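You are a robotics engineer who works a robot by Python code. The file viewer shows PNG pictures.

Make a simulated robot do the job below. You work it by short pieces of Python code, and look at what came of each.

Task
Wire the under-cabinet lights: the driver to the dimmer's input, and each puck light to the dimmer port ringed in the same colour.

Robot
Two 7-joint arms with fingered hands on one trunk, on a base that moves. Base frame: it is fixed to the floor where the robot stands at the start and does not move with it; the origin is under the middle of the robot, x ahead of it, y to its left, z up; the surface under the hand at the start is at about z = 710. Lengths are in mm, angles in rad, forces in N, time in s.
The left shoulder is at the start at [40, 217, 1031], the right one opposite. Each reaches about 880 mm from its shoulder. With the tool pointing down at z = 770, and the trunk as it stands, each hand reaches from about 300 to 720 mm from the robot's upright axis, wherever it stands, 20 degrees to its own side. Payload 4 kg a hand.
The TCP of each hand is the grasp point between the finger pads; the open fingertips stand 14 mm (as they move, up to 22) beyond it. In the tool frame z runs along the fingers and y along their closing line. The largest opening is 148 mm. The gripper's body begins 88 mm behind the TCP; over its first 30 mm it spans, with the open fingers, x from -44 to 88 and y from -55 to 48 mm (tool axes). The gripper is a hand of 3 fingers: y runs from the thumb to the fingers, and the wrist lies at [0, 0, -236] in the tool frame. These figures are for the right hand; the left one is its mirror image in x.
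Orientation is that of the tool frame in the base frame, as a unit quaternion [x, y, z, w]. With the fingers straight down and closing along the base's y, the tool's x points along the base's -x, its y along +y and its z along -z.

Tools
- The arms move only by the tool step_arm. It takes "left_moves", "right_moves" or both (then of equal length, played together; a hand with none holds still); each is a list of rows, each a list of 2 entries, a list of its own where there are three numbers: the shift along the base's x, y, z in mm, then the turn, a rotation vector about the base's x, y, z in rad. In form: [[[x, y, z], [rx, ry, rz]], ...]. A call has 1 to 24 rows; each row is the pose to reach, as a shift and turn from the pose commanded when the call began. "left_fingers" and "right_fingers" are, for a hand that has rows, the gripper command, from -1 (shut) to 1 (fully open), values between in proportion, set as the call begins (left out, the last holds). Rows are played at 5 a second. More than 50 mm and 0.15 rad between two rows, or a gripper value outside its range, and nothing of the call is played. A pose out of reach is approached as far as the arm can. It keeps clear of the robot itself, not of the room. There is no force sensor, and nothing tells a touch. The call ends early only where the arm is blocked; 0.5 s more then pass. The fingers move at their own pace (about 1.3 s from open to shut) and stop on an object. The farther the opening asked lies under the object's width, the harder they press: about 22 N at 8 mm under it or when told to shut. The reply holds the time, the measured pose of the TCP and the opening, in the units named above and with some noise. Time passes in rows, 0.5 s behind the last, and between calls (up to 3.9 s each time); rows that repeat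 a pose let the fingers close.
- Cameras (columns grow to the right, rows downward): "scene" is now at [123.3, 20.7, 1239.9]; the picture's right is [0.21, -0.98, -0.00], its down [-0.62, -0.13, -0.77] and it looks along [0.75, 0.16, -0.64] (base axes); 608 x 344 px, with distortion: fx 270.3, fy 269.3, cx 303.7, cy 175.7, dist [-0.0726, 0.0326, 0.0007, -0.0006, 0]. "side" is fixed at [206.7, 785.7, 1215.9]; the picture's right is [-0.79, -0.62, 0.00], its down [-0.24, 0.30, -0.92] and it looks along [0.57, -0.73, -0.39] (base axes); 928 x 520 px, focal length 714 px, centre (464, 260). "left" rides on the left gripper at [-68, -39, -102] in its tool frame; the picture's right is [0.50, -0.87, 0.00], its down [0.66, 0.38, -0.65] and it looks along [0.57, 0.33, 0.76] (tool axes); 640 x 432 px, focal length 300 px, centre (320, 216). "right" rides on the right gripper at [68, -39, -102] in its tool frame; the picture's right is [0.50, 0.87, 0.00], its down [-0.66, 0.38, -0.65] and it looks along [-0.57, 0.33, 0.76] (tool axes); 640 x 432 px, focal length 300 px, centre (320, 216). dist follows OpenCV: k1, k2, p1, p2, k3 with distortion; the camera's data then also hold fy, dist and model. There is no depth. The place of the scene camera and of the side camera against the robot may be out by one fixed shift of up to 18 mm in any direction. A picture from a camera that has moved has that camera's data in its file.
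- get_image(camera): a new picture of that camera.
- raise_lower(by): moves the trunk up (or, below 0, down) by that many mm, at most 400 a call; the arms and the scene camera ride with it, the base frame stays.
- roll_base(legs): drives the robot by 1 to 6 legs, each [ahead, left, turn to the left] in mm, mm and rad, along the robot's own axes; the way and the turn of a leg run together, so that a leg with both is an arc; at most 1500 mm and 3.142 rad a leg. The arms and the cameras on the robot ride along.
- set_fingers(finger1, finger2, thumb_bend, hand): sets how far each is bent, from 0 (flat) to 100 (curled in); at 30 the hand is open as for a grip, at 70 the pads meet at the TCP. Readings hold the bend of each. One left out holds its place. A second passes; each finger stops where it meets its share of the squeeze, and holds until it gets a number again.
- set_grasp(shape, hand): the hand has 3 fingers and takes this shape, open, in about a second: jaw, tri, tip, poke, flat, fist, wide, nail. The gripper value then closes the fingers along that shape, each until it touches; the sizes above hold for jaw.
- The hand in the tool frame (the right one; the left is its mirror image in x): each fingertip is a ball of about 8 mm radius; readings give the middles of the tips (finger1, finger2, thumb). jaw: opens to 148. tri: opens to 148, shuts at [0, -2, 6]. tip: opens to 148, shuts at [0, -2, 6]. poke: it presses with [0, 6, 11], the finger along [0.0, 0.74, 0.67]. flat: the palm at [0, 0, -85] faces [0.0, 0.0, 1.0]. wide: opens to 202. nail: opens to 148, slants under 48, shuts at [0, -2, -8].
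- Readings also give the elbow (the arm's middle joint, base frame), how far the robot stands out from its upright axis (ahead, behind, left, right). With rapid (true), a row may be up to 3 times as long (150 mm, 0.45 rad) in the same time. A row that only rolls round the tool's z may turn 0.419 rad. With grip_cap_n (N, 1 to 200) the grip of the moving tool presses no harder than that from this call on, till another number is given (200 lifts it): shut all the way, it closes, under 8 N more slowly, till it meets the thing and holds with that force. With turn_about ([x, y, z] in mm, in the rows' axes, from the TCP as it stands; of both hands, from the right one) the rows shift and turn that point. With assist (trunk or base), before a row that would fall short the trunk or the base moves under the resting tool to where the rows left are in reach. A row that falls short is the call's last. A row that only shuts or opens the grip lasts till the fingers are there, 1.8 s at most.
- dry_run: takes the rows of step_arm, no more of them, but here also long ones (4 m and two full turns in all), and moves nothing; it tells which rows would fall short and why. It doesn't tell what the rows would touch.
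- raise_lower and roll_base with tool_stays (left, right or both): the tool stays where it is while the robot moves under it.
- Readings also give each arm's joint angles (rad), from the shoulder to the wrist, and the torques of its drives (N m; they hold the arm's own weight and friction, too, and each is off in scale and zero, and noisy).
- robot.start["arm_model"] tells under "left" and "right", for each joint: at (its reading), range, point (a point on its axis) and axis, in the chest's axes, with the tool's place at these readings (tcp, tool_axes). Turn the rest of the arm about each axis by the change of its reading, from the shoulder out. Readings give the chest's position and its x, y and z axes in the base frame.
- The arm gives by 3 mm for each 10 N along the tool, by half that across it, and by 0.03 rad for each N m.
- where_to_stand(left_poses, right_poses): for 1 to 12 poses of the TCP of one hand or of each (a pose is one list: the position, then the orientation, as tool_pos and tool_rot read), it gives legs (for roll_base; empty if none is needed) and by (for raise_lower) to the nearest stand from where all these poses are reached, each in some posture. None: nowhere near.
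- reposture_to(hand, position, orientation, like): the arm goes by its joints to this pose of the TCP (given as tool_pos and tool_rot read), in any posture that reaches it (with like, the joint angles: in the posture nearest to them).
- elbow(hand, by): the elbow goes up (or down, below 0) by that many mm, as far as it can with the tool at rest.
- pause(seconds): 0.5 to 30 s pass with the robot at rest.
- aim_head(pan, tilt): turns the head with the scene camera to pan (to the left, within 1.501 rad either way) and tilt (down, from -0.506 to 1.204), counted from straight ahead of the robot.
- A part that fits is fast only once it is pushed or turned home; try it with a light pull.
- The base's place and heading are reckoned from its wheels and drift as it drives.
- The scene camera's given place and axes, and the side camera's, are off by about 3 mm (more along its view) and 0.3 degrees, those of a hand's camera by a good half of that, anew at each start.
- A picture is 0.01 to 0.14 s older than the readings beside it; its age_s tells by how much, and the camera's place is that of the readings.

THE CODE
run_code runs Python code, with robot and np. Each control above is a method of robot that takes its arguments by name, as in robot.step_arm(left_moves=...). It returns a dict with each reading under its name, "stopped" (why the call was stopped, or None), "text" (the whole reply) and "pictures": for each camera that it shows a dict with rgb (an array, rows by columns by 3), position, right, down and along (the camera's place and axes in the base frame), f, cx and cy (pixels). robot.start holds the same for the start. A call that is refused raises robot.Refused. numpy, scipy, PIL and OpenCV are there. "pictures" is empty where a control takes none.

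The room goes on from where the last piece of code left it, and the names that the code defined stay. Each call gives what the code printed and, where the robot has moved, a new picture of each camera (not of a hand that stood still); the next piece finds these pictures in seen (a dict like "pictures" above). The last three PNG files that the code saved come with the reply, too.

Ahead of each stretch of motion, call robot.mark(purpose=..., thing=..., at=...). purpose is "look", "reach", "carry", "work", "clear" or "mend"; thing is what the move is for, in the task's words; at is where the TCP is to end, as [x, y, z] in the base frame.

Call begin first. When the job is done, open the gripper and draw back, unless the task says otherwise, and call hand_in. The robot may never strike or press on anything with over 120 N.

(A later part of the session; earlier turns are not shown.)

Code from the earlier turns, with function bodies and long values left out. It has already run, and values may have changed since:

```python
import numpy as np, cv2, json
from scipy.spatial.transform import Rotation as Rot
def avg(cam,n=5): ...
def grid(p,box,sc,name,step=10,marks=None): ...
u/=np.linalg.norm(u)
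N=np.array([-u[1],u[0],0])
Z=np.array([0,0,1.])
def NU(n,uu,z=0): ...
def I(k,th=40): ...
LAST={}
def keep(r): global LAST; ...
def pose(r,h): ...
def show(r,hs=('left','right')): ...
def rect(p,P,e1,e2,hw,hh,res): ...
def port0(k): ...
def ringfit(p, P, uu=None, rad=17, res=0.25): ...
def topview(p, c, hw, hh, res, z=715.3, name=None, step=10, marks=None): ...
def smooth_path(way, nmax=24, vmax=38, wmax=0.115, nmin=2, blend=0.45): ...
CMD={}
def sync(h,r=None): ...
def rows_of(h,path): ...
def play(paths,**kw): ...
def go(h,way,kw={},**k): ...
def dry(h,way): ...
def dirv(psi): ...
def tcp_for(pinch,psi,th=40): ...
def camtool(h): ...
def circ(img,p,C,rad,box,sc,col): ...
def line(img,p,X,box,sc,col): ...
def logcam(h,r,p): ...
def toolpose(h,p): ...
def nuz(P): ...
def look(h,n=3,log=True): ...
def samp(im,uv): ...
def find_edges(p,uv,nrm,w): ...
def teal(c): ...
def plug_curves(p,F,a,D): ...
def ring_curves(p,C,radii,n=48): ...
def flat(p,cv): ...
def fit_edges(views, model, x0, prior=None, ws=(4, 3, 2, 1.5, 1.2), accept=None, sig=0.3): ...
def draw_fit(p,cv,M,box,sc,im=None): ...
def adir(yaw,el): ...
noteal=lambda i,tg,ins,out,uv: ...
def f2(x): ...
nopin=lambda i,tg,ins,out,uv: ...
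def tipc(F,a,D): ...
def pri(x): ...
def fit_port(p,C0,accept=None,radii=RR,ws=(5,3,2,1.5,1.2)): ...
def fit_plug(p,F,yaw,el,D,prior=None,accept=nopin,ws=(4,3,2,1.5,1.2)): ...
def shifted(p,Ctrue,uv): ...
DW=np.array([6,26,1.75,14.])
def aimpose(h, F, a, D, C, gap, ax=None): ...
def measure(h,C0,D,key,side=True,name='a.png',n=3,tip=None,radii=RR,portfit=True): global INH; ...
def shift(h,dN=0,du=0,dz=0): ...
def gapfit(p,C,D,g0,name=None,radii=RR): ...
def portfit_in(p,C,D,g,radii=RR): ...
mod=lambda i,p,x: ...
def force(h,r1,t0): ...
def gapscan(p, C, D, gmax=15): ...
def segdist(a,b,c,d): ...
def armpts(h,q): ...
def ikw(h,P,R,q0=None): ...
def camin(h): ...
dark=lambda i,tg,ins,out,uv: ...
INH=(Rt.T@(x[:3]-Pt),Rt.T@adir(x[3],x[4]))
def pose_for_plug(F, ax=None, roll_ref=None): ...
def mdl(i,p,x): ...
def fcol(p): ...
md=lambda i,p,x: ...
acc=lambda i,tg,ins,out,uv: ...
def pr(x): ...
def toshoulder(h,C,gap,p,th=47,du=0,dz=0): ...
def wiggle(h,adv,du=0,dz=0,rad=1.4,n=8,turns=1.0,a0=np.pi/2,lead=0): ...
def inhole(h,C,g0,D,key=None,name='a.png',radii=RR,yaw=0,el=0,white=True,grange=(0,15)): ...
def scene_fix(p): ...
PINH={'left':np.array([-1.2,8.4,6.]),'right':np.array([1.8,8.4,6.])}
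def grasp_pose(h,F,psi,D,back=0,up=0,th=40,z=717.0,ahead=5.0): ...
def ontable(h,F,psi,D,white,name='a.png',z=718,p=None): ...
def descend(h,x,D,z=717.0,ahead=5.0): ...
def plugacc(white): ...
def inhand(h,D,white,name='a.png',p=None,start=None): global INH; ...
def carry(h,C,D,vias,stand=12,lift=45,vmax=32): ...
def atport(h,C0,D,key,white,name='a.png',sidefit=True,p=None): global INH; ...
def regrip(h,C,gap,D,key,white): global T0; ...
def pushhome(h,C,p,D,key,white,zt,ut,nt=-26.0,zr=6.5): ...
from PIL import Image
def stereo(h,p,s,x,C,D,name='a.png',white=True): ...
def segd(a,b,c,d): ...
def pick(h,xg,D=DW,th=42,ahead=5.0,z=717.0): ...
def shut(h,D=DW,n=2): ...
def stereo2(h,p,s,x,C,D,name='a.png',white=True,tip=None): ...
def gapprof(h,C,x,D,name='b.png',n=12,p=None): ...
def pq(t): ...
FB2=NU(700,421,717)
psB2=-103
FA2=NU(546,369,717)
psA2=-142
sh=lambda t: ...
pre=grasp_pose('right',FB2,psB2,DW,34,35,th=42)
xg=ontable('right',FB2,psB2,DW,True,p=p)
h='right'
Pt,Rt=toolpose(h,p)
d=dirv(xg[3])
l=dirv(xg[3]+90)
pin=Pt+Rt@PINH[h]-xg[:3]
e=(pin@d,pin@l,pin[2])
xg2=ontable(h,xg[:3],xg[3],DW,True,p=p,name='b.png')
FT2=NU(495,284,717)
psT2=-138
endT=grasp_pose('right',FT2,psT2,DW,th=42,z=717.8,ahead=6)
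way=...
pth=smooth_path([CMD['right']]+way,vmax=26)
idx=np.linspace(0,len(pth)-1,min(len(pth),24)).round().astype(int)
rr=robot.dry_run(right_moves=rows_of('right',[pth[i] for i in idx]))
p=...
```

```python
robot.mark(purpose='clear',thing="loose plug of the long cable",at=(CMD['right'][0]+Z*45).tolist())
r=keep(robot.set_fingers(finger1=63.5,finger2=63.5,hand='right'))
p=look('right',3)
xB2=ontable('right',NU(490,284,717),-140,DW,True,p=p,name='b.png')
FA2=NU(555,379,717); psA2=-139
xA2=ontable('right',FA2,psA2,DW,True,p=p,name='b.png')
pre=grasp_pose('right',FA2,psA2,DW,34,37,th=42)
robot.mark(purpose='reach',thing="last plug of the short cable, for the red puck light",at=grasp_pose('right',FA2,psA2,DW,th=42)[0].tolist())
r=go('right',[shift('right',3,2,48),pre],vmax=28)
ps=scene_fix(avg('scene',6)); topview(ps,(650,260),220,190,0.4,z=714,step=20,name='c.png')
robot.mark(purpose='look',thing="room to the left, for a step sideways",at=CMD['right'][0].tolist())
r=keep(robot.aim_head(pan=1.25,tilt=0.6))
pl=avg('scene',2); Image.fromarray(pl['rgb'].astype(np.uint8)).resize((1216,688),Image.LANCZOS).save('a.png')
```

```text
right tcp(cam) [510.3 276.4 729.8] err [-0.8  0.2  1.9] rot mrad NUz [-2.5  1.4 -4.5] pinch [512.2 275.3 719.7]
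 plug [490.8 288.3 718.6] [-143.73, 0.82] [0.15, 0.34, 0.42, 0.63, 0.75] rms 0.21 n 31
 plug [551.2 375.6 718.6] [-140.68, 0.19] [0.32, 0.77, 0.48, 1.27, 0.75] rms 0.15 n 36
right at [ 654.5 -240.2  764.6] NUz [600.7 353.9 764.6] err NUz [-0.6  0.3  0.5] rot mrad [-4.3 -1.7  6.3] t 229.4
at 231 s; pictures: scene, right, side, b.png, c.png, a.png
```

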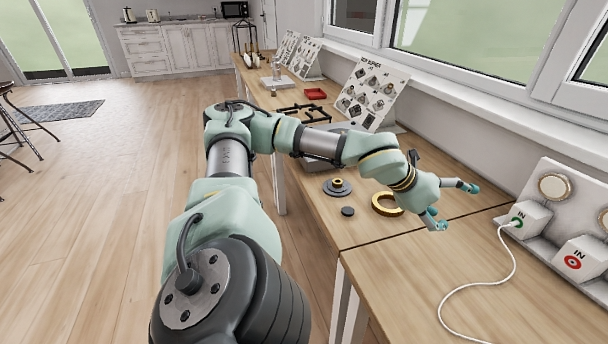

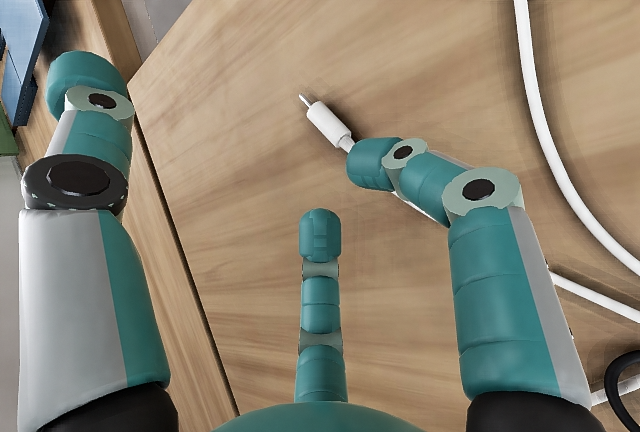

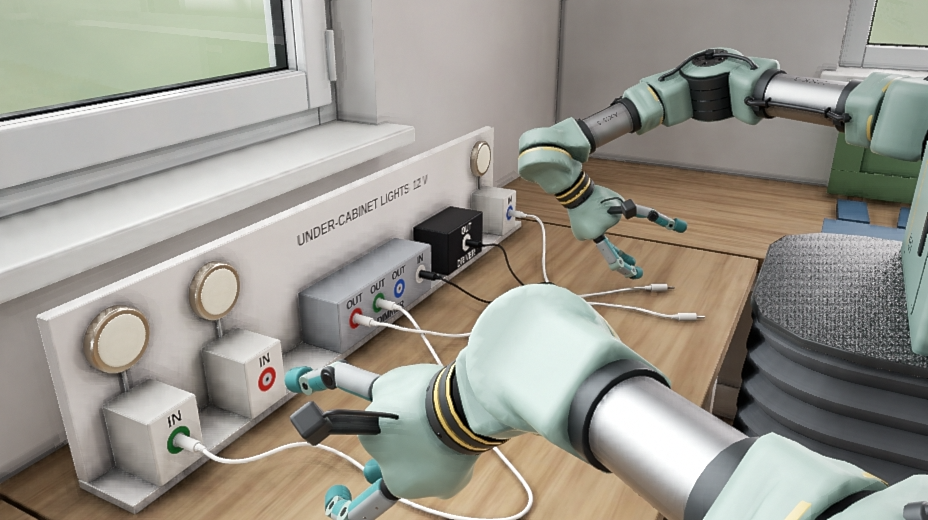

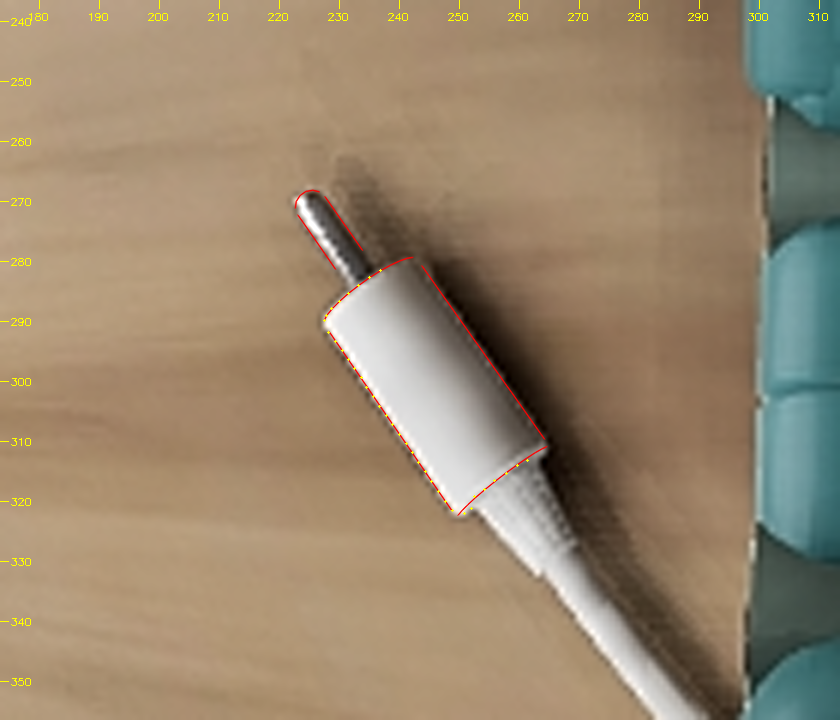

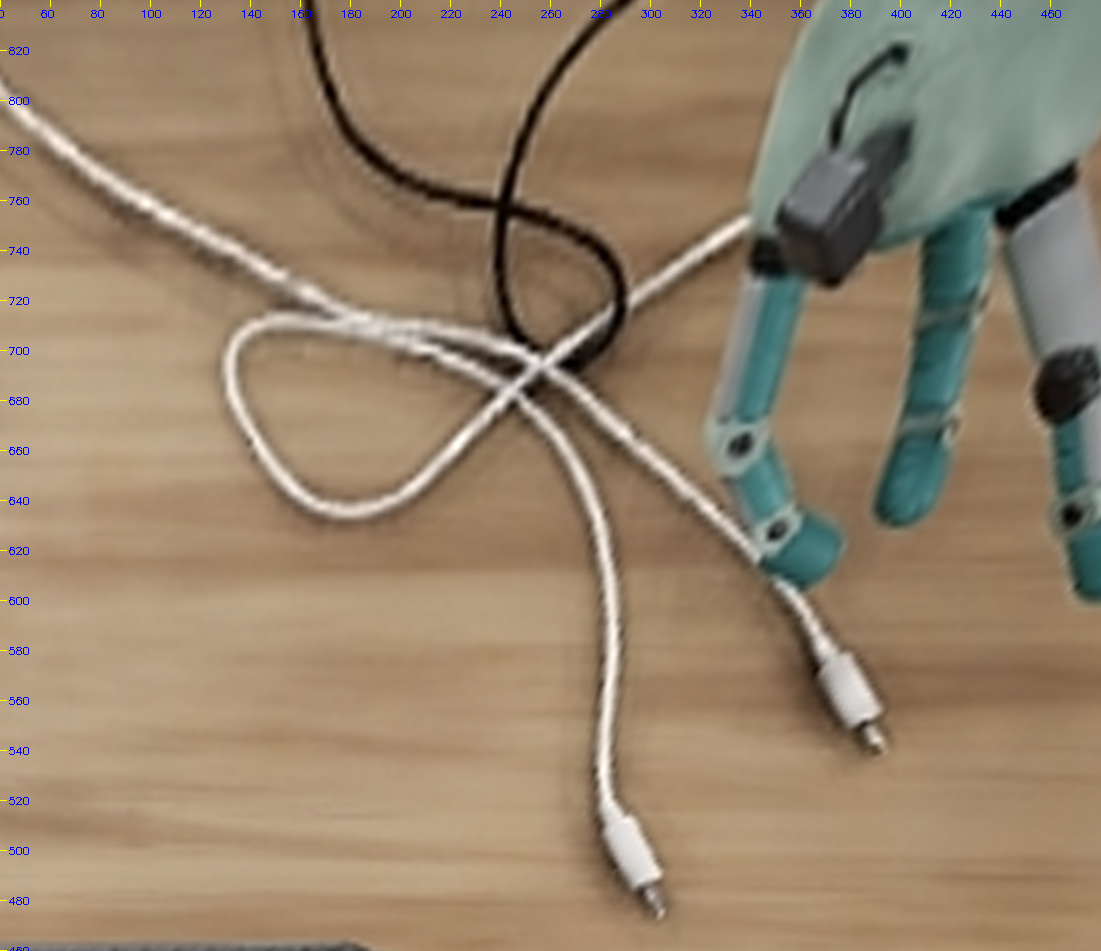

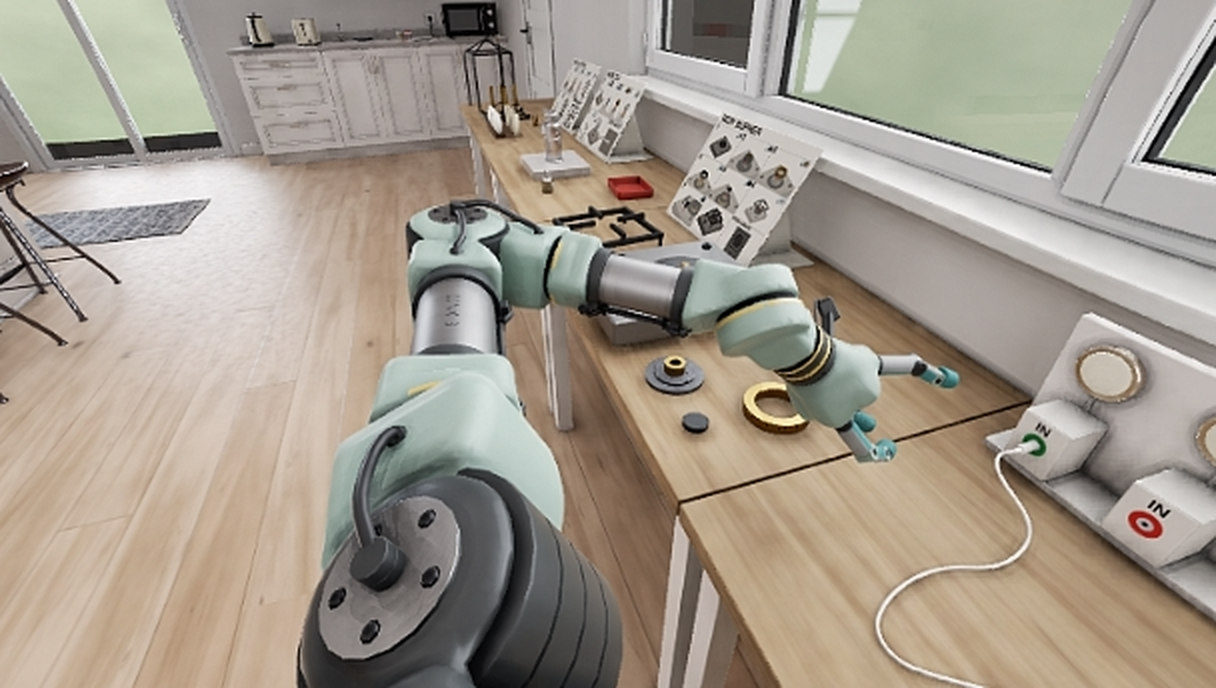

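```python
robot.mark(purpose='reach',thing="last plug of the short cable, for the red puck light",at=grasp_pose('right',FA2,psA2,DW,th=42)[0].tolist())
r=keep(robot.aim_head(pan=0,tilt=0.78))
r=keep(robot.roll_base(legs=[[0,180,0]],tool_stays='right')); print(r['stopped'],r['robot x, y, heading'],r['stands out']); show(r)
for h in ('left','right'):
    P_,R_=toolpose(h,avg(h,1)); print(h,nuz(P_),'was',nuz(CMD[h][0]),nuz(Rot.from_matrix(R_@CMD[h][1].T).as_rotvec()*1000)); CMD[h]=(P_,R_)
p=look('right',4)
xg=ontable('right',xA2[:3],xA2[3],DW,True,p=p)
```

```text
None [128.3, 154.8, 0.186] [635.0, 276.0, 649.0, 532.0]
t 237.4 stopped None
left [531.7, 646.8, 839.4] [0.649, -0.648, 0.282, -0.282] w 79.9 bend [63.0, 63.0, 34.0] 
   tips [[-17.6, 11.6, 5.2], [18.8, 10.8, 5.9], [-0.5, -82.3, 4.7]] 
   q [2.004, 1.566, -2.108, 2.199, -2.349, 0.901, 0.438] elbow [92.3, 739.3, 1029.2]
right [652.9, -240.7, 763.0] [0.384, 0.851, -0.328, -0.146] w 84.0 bend [63.0, 63.0, 30.0] 
   tips [[18.1, 11.0, 6.3], [-18.4, 9.9, 6.0], [0.7, -87.3, 4.4]] 
   q [1.71, 0.754, -2.213, 1.154, -2.258, 2.318, 2.056] elbow [527.3, -226.4, 1053.5]
left [ 638.5 -541.4  841. ] was [ 641.3 -359.8  840.2] [-0.8  0.8 -0.8]
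right [598.4 355.4 764. ] was [601.3 353.6 764.1] [-2.2  0.8  6.6]
right tcp(cam) [598.4 355.4 764. ] err [ 0. -0. -0.] rot mrad NUz [-0. -0.  0.] pinch [600.3 354.3 753.9]
 plug [547.7 376.4 718.4] [-140.94, 1.28] [0.13, 0.33, 0.42, 0.28, 0.49] rms 0.15 n 63
at 237 s; pictures: scene, left, side, a.png
```

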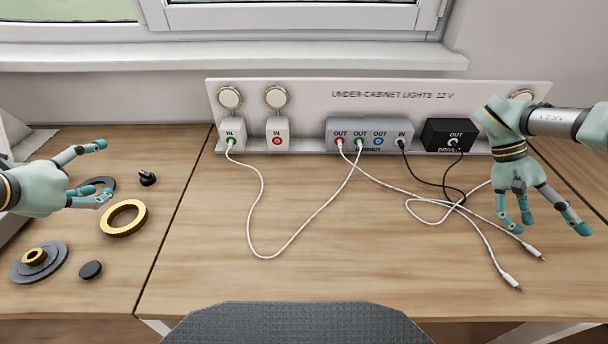

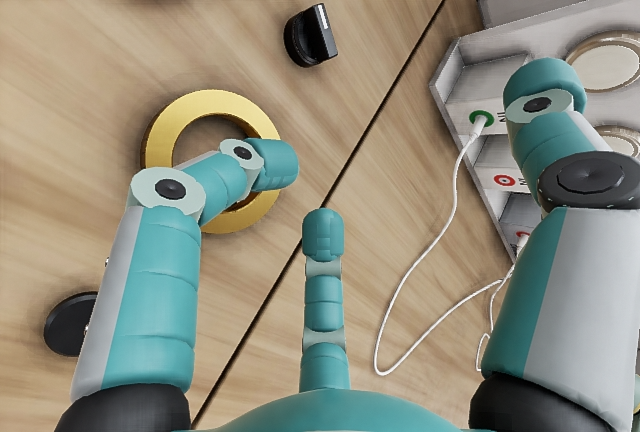

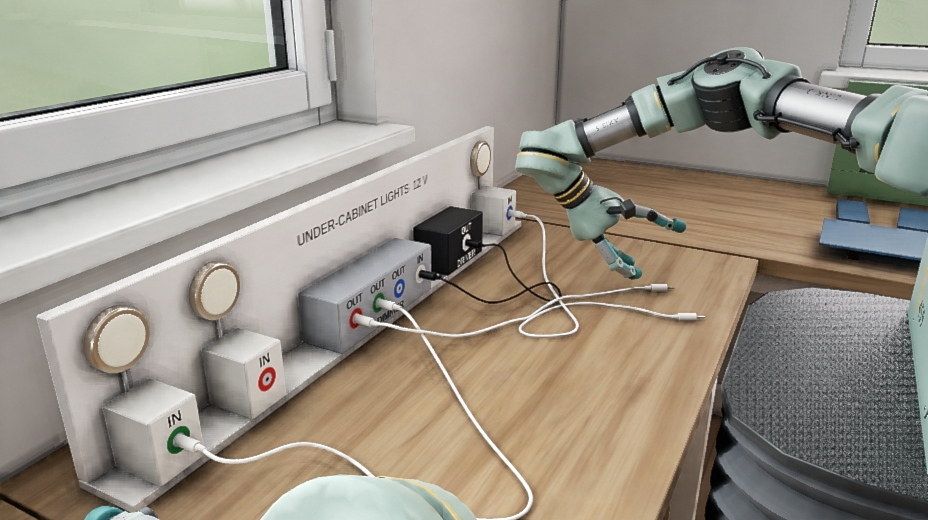

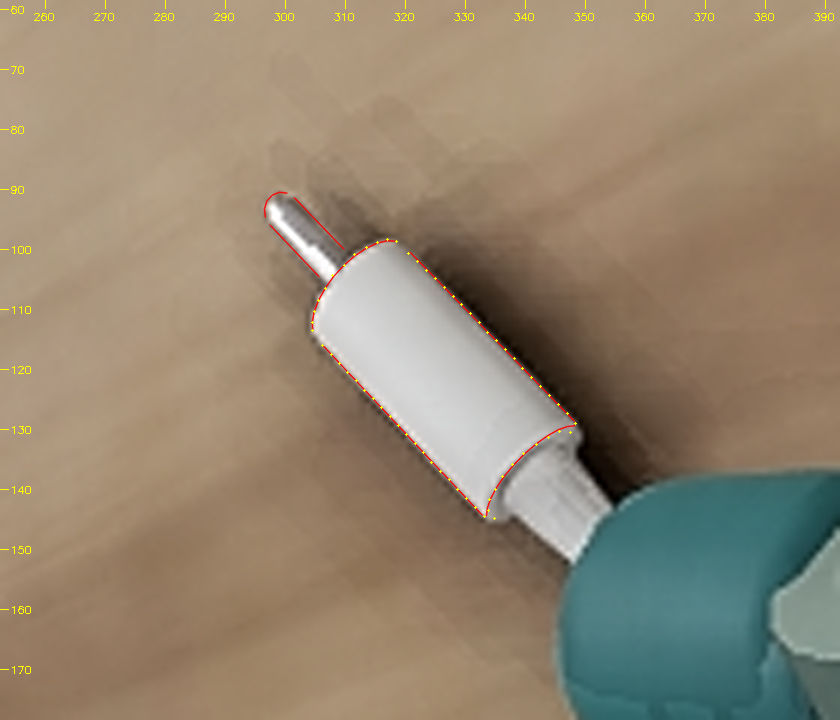

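```python
s=avg('side',10); grid(s,(480,275,600,345),11,'c.png')
h='right'
r=go(h,[grasp_pose(h,xg[:3],xg[3],DW,4,14,th=42,ahead=4.5),grasp_pose(h,xg[:3],xg[3],DW,th=42,ahead=4.5)],vmax=15)
p=look(h,2); Pt,Rt=toolpose(h,p); d=dirv(xg[3]); l=dirv(xg[3]+90); pin=Pt+Rt@PINH[h]-xg[:3]; e=(pin@d,pin@l,pin[2]); print(e)
if abs(e[0]+21.5)<2.3 and abs(e[1])<2.5 and e[2]<2.0: p,x,M=shut('right')
```

```text
right at [ 623.6 -260.   728.2] NUz [566.7 367.8 728.2] err NUz [ 1.3 -0.9  1.1] rot mrad [ 2.4 -1.8 -1.1] t 239.2
right tcp(cam) [566.9 367.8 728.1] err [ 1.4 -0.9  1.1] rot mrad NUz [ 4.1  1.8 -1.9] pinch [568.8 366.7 718.1]
(np.float64(-23.188907490914406), np.float64(-0.13506882308990406), np.float64(-0.28581355936728414))
[[11.7, 7.5, 3.7], [-10.8, 6.3, 5.5]] [68.0, 68.0, 30.0]
[[12.5, 2.8, 1.8], [-10.2, 1.3, 3.9]] [70.0, 70.0, 30.0]
right tcp(cam) [564.2 368.  725.9] err [-1.2 -0.7 -1.2] rot mrad NUz [ 3.4 -1.2  1.3] pinch [566.2 366.9 715.8]
 plug [543.5 374.4 723.2] dyaw -0.9 del 1.7 [0.13, 0.42, 0.45, 0.78, 1.02] rms 0.20 inhand [  4.4 -14.   16.2] tips behind face 20.9 above 0.5 col 314.0
at 241 s; pictures: scene, right, side, c.png, a.png
```

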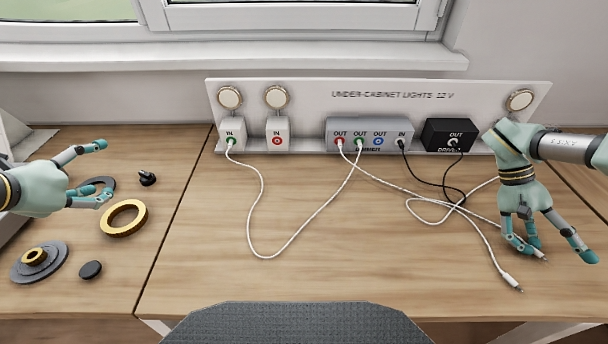

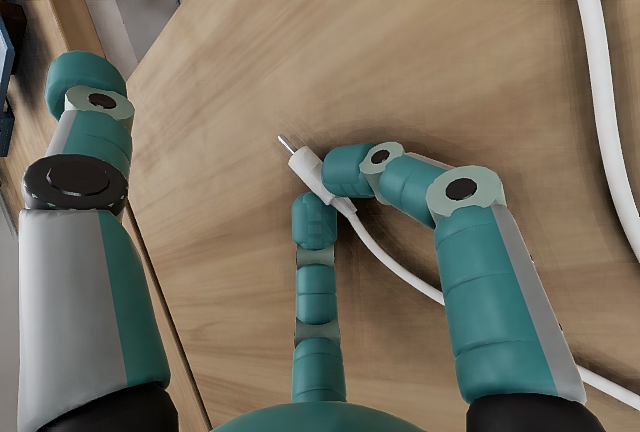

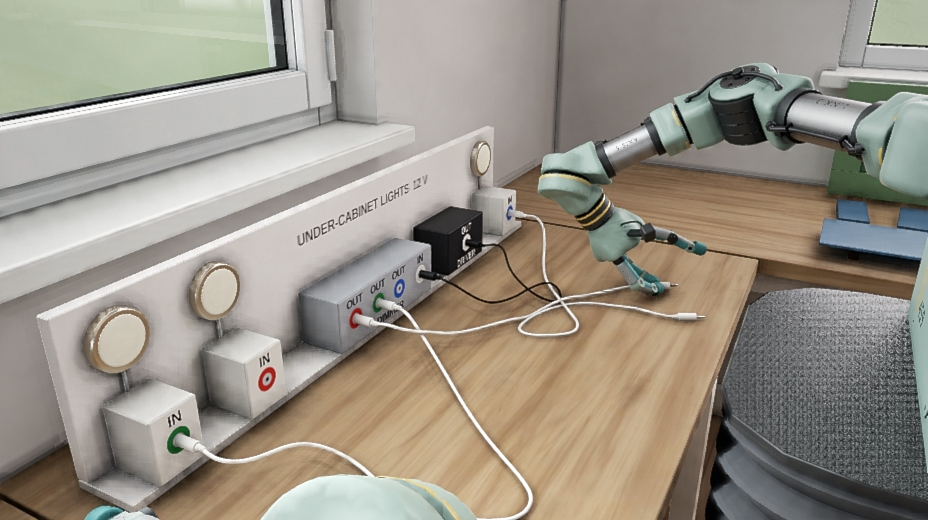

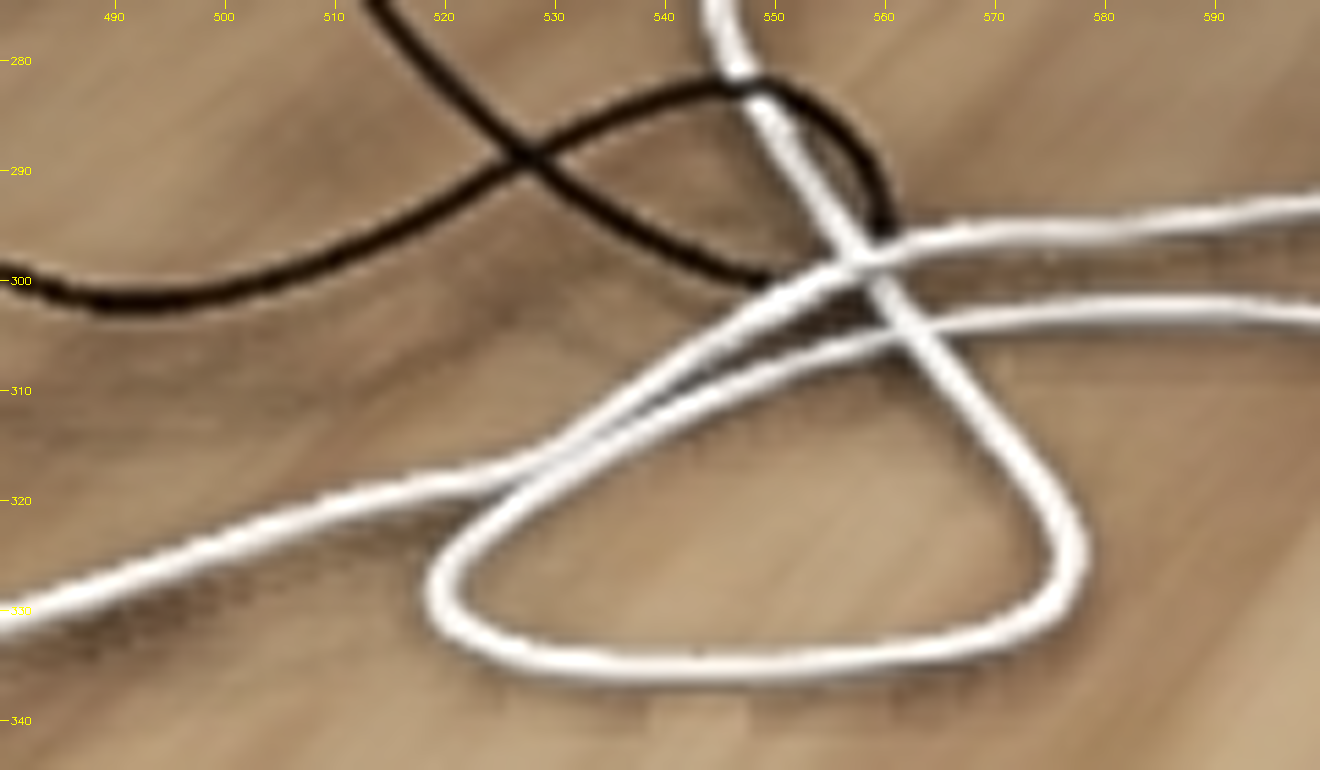

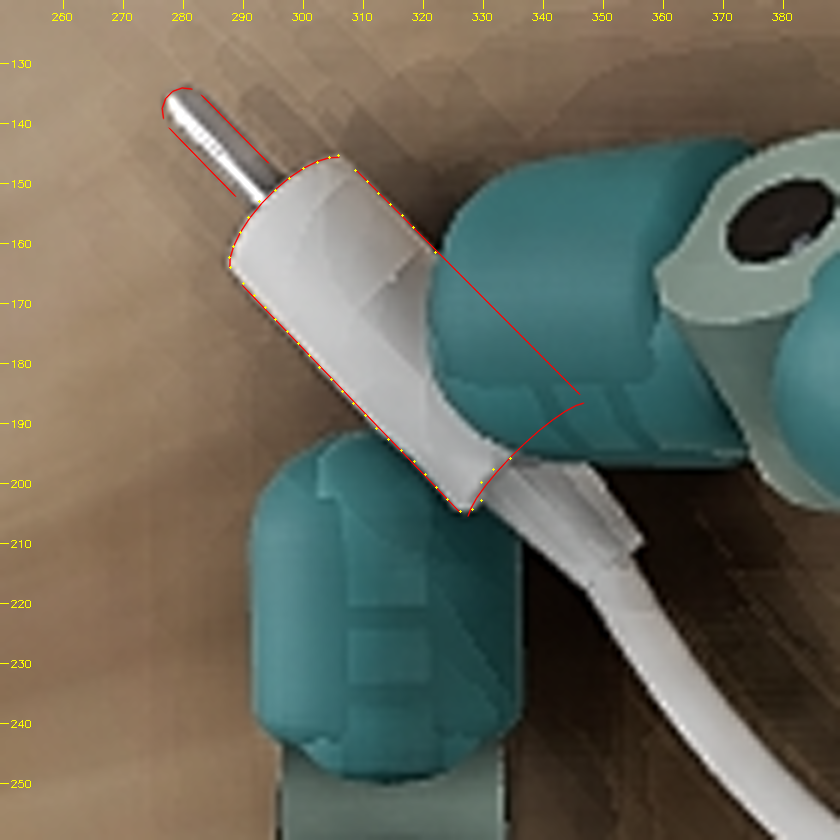

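```python
Cpr=NU(884,-197,764)
F=Cpr-N*(13+DW[3]); end=pose_for_plug(F)
way=[(CMD['right'][0]+NU(6,-10,50),CMD['right'][1]),tcp_for(NU(570,210,930),-98,42),tcp_for(NU(570,-10,985),-38,42),tcp_for(NU(590,-190,910),5,42),pose_for_plug(F-N*90+Z*22),end]
pth=smooth_path([CMD['right']]+way,vmax=40,wmax=0.13); print(len(pth))
idx=np.linspace(0,len(pth)-1,min(len(pth),24)).round().astype(int)
dry('right',[pth[i] for i in idx])
X=NU(835,-21,760); print([int(np.linalg.norm(q[0]-X)) for q in pth])
q=np.array(LAST['right_joint angles'])
for i in idx[::2]:
    q,e1,e2=ikw('right',*pth[i],q); pts=armpts('right',q); print(i,'%.1f'%e1,np.round(q,2).tolist(),nuz(pts[1]).round(),nuz(pts[2]).round())
```

```text
30
every row is in reach
right fingertips at the last pose, as now bent (base frame): [[788.0, 338.0, 765.0], [785.0, 360.0, 764.0], [857.0, 364.0, 818.0]]
[470, 460, 444, 428, 416, 405, 396, 387, 379, 371, 364, 358, 353, 349, 346, 342, 338, 335, 331, 328, 322, 308, 286, 260, 235, 213, 196, 184, 180, 180]
0 0.0 [1.67, 0.83, -2.19, 1.23, -2.26, 2.27, 2.15] [ 459.  339. 1040.] [706. 290. 917.]
3 0.0 [1.94, 0.77, -2.29, 1.55, -2.26, 2.38, 2.11] [ 460.  325. 1115.] [ 686.  201. 1007.]
5 0.0 [2.1, 0.68, -2.32, 1.75, -2.22, 2.38, 2.08] [ 461.  299. 1166.] [ 654.  126. 1061.]
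8 0.0 [2.24, 0.52, -2.25, 1.95, -2.14, 2.33, 2.04] [ 463.  247. 1222.] [ 599.   27. 1115.]
10 0.0 [2.3, 0.41, -2.17, 2.03, -2.08, 2.25, 2.01] [ 463.  210. 1248.] [ 560.  -27. 1135.]
13 0.0 [2.34, 0.27, -2.05, 2.11, -2.05, 2.13, 1.95] [ 461.  158. 1272.] [ 504.  -91. 1153.]
15 0.0 [2.35, 0.18, -1.97, 2.13, -2.05, 2.04, 1.91] [ 460.  125. 1280.] [ 473. -125. 1156.]
18 0.0 [2.31, 0.05, -1.9, 2.14, -2.13, 1.88, 1.86] [ 471.   76. 1271.] [ 443. -167. 1136.]
20 0.0 [2.24, -0.03, -1.92, 2.1, -2.23, 1.73, 1.81] [ 485.   46. 1250.] [ 442. -190. 1106.]
23 0.0 [2.03, -0.06, -2.05, 1.89, -2.38, 1.48, 1.67] [ 524.   37. 1182.] [ 515. -202. 1037.]
25 0.0 [1.88, -0.05, -2.1, 1.66, -2.4, 1.35, 1.53] [ 544.   42. 1128.] [ 580. -200.  993.]
28 0.0 [1.69, -0.08, -2.06, 1.2, -2.32, 1.18, 1.22] [ 555.   30. 1060.] [ 677. -199.  956.]
at 241 s; pictures: scene, side
```

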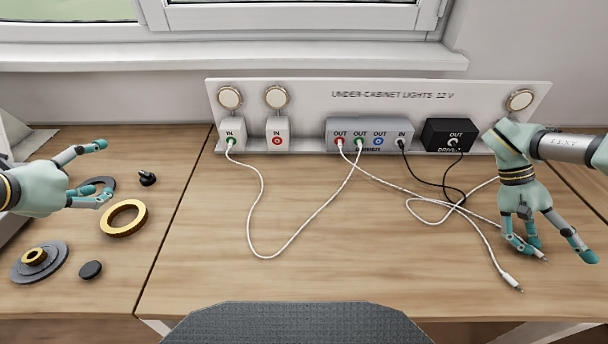

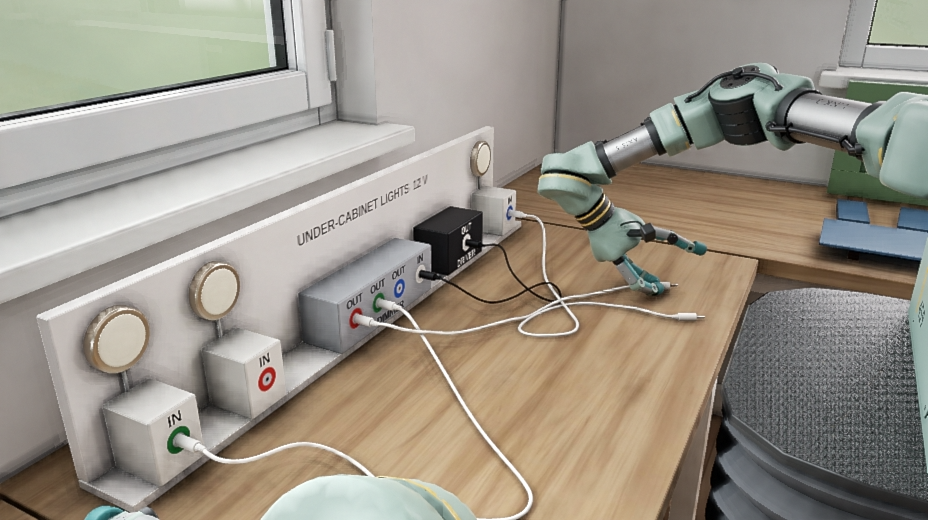

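```python
robot.mark(purpose='carry',thing="last plug of the short cable to the red puck light's socket",at=end[0].tolist())
way2=way[:4]+[pose_for_plug(F-N*100+Z*28)]
pth=smooth_path([CMD['right']]+way2,vmax=43,wmax=0.14); print(len(pth))
if len(pth)>24: pth=smooth_path([CMD['right']]+way2,vmax=48,wmax=0.148); print(len(pth))
r=play({'right':pth})
p,x,M=inhand('right',DW,True,start=INH)
```

```text
25
24
right at [687.9 330.1 795.3] NUz [ 736.  -201.1  795.3] err NUz [ 0.1 -0.1 -0.8] rot mrad [ 1.1  2.8 -2.5] t 246.5
right tcp(cam) [ 736.  -200.7  794.9] err [ 0.1  0.3 -1.2] rot mrad NUz [ 1.6 -2.8 -2.4] pinch [ 733.1 -200.7  785. ]
 plug [ 756.5 -195.9  790.9] dyaw -1.4 del -0.3 [0.27, 0.3, 0.45, 0.84, 1.05] rms 0.19 inhand [  5.1 -13.6  15.7] tips behind face 20.2 above -0.0 col 313.0
at 247 s; pictures: scene, right, side, a.png
```

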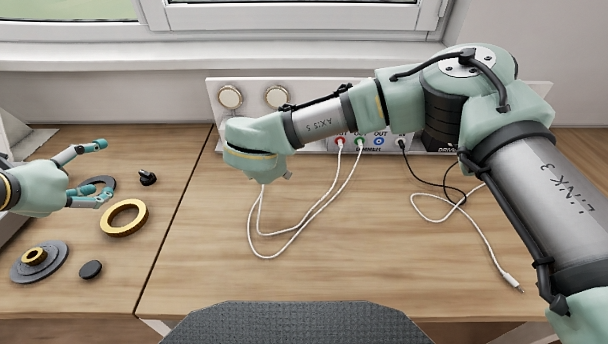

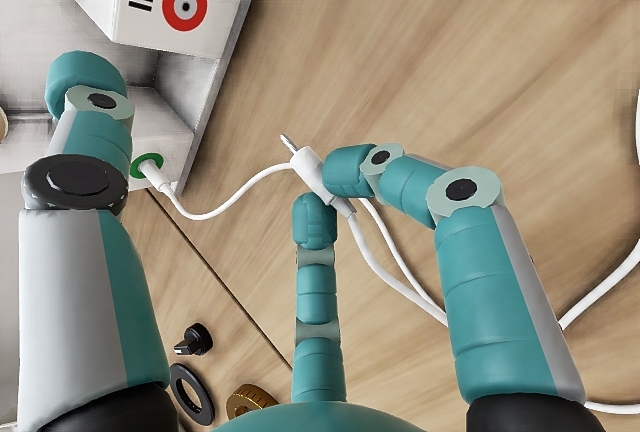

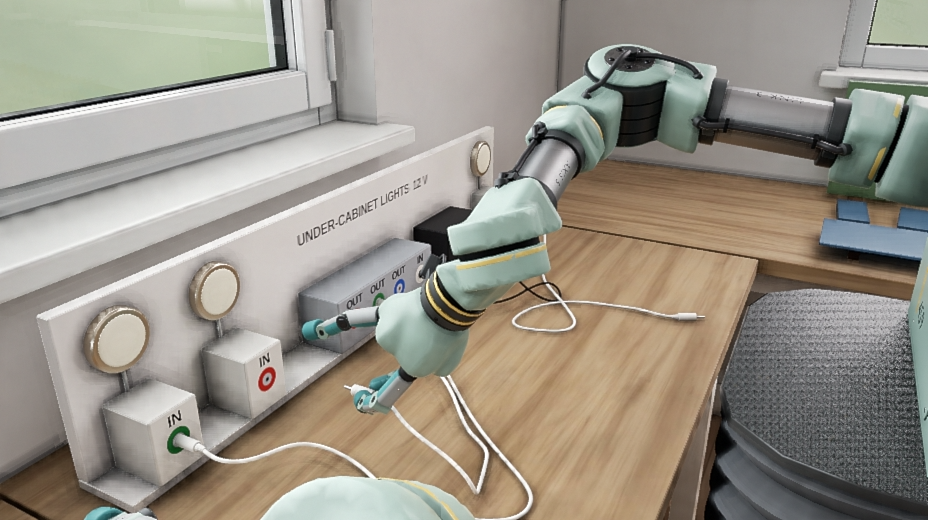

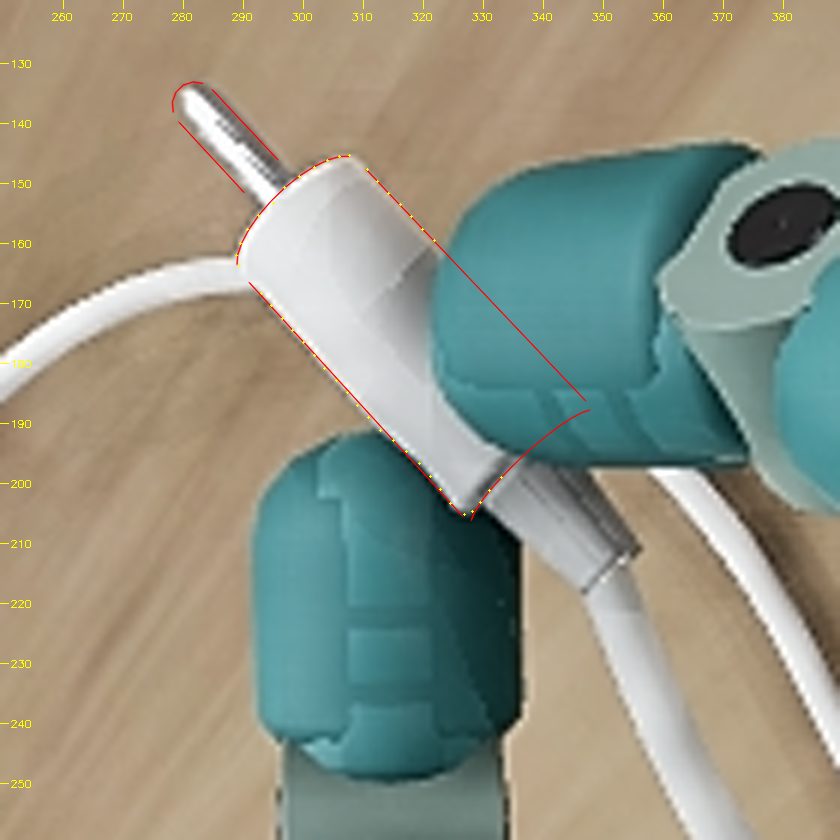

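```python
dvec=p['along']+(185-p['cx'])/p['f']*p['right']+(8-p['cy'])/p['f']*p['down']; t_=(764.3-p['position'][2])/dvec[2]; Ce=p['position']+t_*dvec; print(nuz(Ce))
Cpr=NU(min(884.5,Ce@N+1),Ce@u,764.3) if abs(Ce@N-884)<8 else Cpr
end=pose_for_plug(Cpr-N*(12+14))
r=go('right',[pose_for_plug(Cpr-N*70+Z*3),end],vmax=26)
p,s,x,C=atport('right',Cpr,DW,'pr',True,name='b.png')
x3,Cn=stereo2('right',p,s,x,C,DW)
```

```text
[ 884.6 -195.9  764.3]
right at [789.  349.8 766.2] NUz [ 839.  -202.3  766.2] err NUz [ 1.1 -2.1 -1.9] rot mrad [-0.2 -0.1  1.1] t 248.6
right tcp(cam) [ 838.8 -202.   767.6] err [ 0.9 -1.8 -0.5] rot mrad NUz [-1.  -0.4 -0.1] pinch [ 836.  -201.8  757.7]
 plug [ 859.6 -197.9  763.5] dyaw -0.1 del 0.4 [0.25, 0.29, 0.42, 0.79, 1.04] rms 0.22 inhand [  4.9 -13.5  16.1] tips behind face 20.4 above 0.5 col 313.5
 port [ 884.7 -196.1  764.6] [0.12, 0.14, 0.2, 0.02] rms 0.13 | mono tip-port [-11.07, -1.79, -1.06] yaw -0.1 el 0.4
 stereo2 tip-port [-10.07, -2.74, -2.6] yaw -0.2 el 0.8 delta -1.3 scale 0.005 [0.18, 0.27, 0.38, 0.53, 0.72, 0.6, 0.01] rms 0.20 [44, 25]
at 249 s; pictures: scene, right, side, b.png, a.png
```

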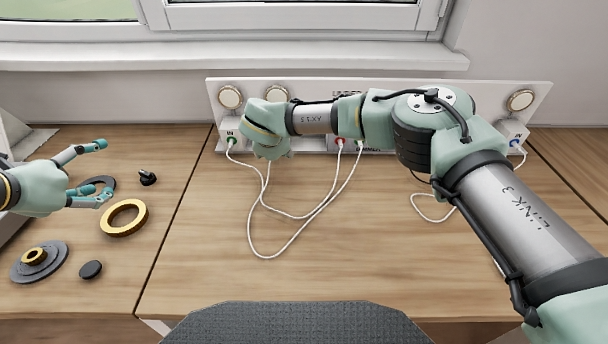

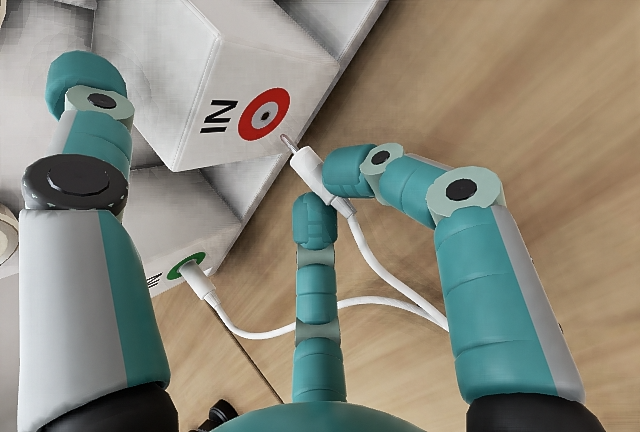

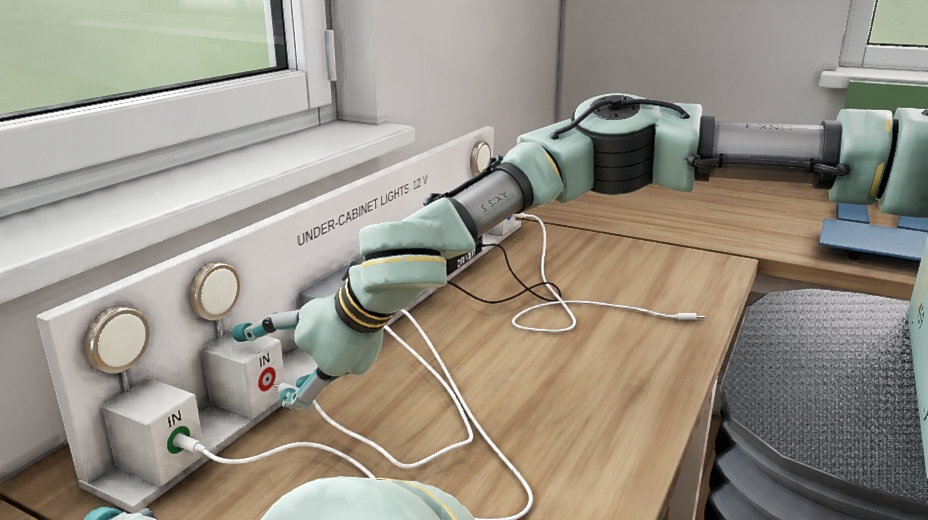

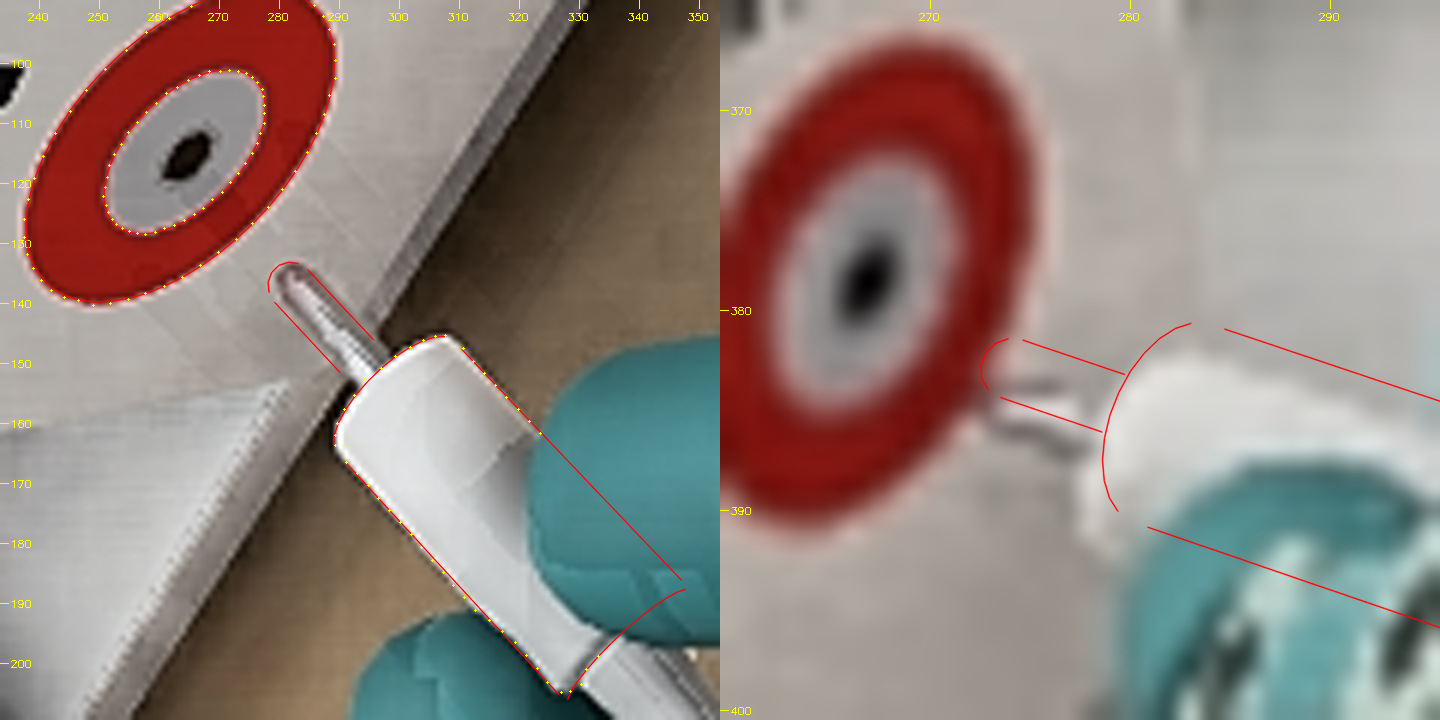

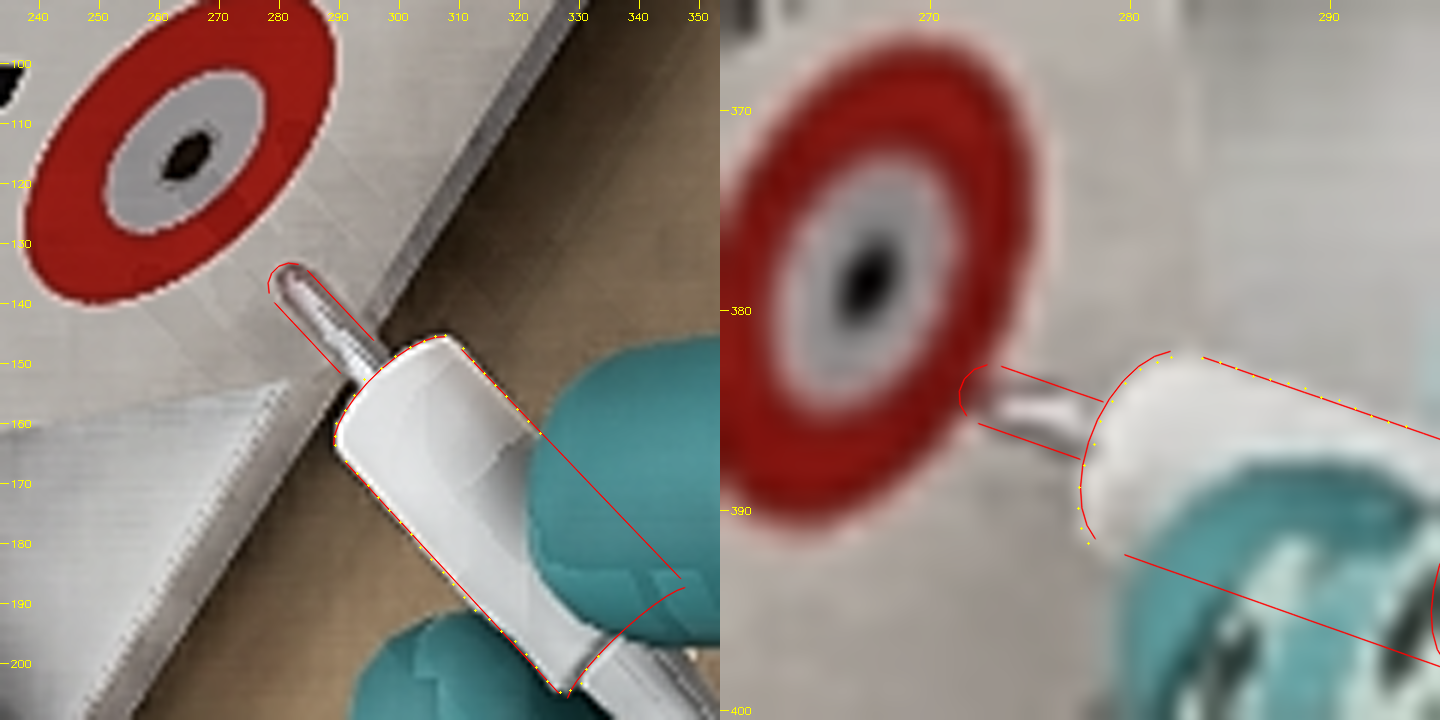

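```python
r=go('right',[shift('right',8.3,2.0,3.1)],vmax=6); T0=r['right_joint torques']
p,s,x,C=atport('right',C,DW,'pr',True,name='b.png')
x3,Cn=stereo2('right',p,s,x,C,DW)
```

```text
right at [797.  349.2 770.2] NUz [ 846.8 -200.3  770.2] err NUz [ 0.6 -2.1 -1. ] rot mrad [-1.  -1.  -0.9] t 249.7
right tcp(cam) [ 846.7 -199.5  772.1] err [ 0.5 -1.3  0.9] rot mrad NUz [-1.5 -0.1  1.9] pinch [ 843.9 -199.4  762.2]
 plug [ 867.5 -195.5  767.9] dyaw 0.1 del -0.3 [0.26, 0.31, 0.44, 0.82, 1.05] rms 0.21 inhand [  4.9 -13.5  16.1] tips behind face 20.3 above 0.4 col 314.0
 port [ 884.9 -195.6  764.9] [0.12, 0.16, 0.23, 0.02] rms 0.12 | mono tip-port [-3.4, 0.07, 3.05] yaw 0.1 el 0.2
 stereo2 tip-port [-2.55, -0.67, 1.87] yaw -0.3 el 1.0 delta -1.1 scale 0.004 [0.2, 0.3, 0.42, 0.54, 0.74, 0.65, 0.01] rms 0.20 [44, 24]
at 250 s; pictures: scene, right, side, b.png, a.png
```

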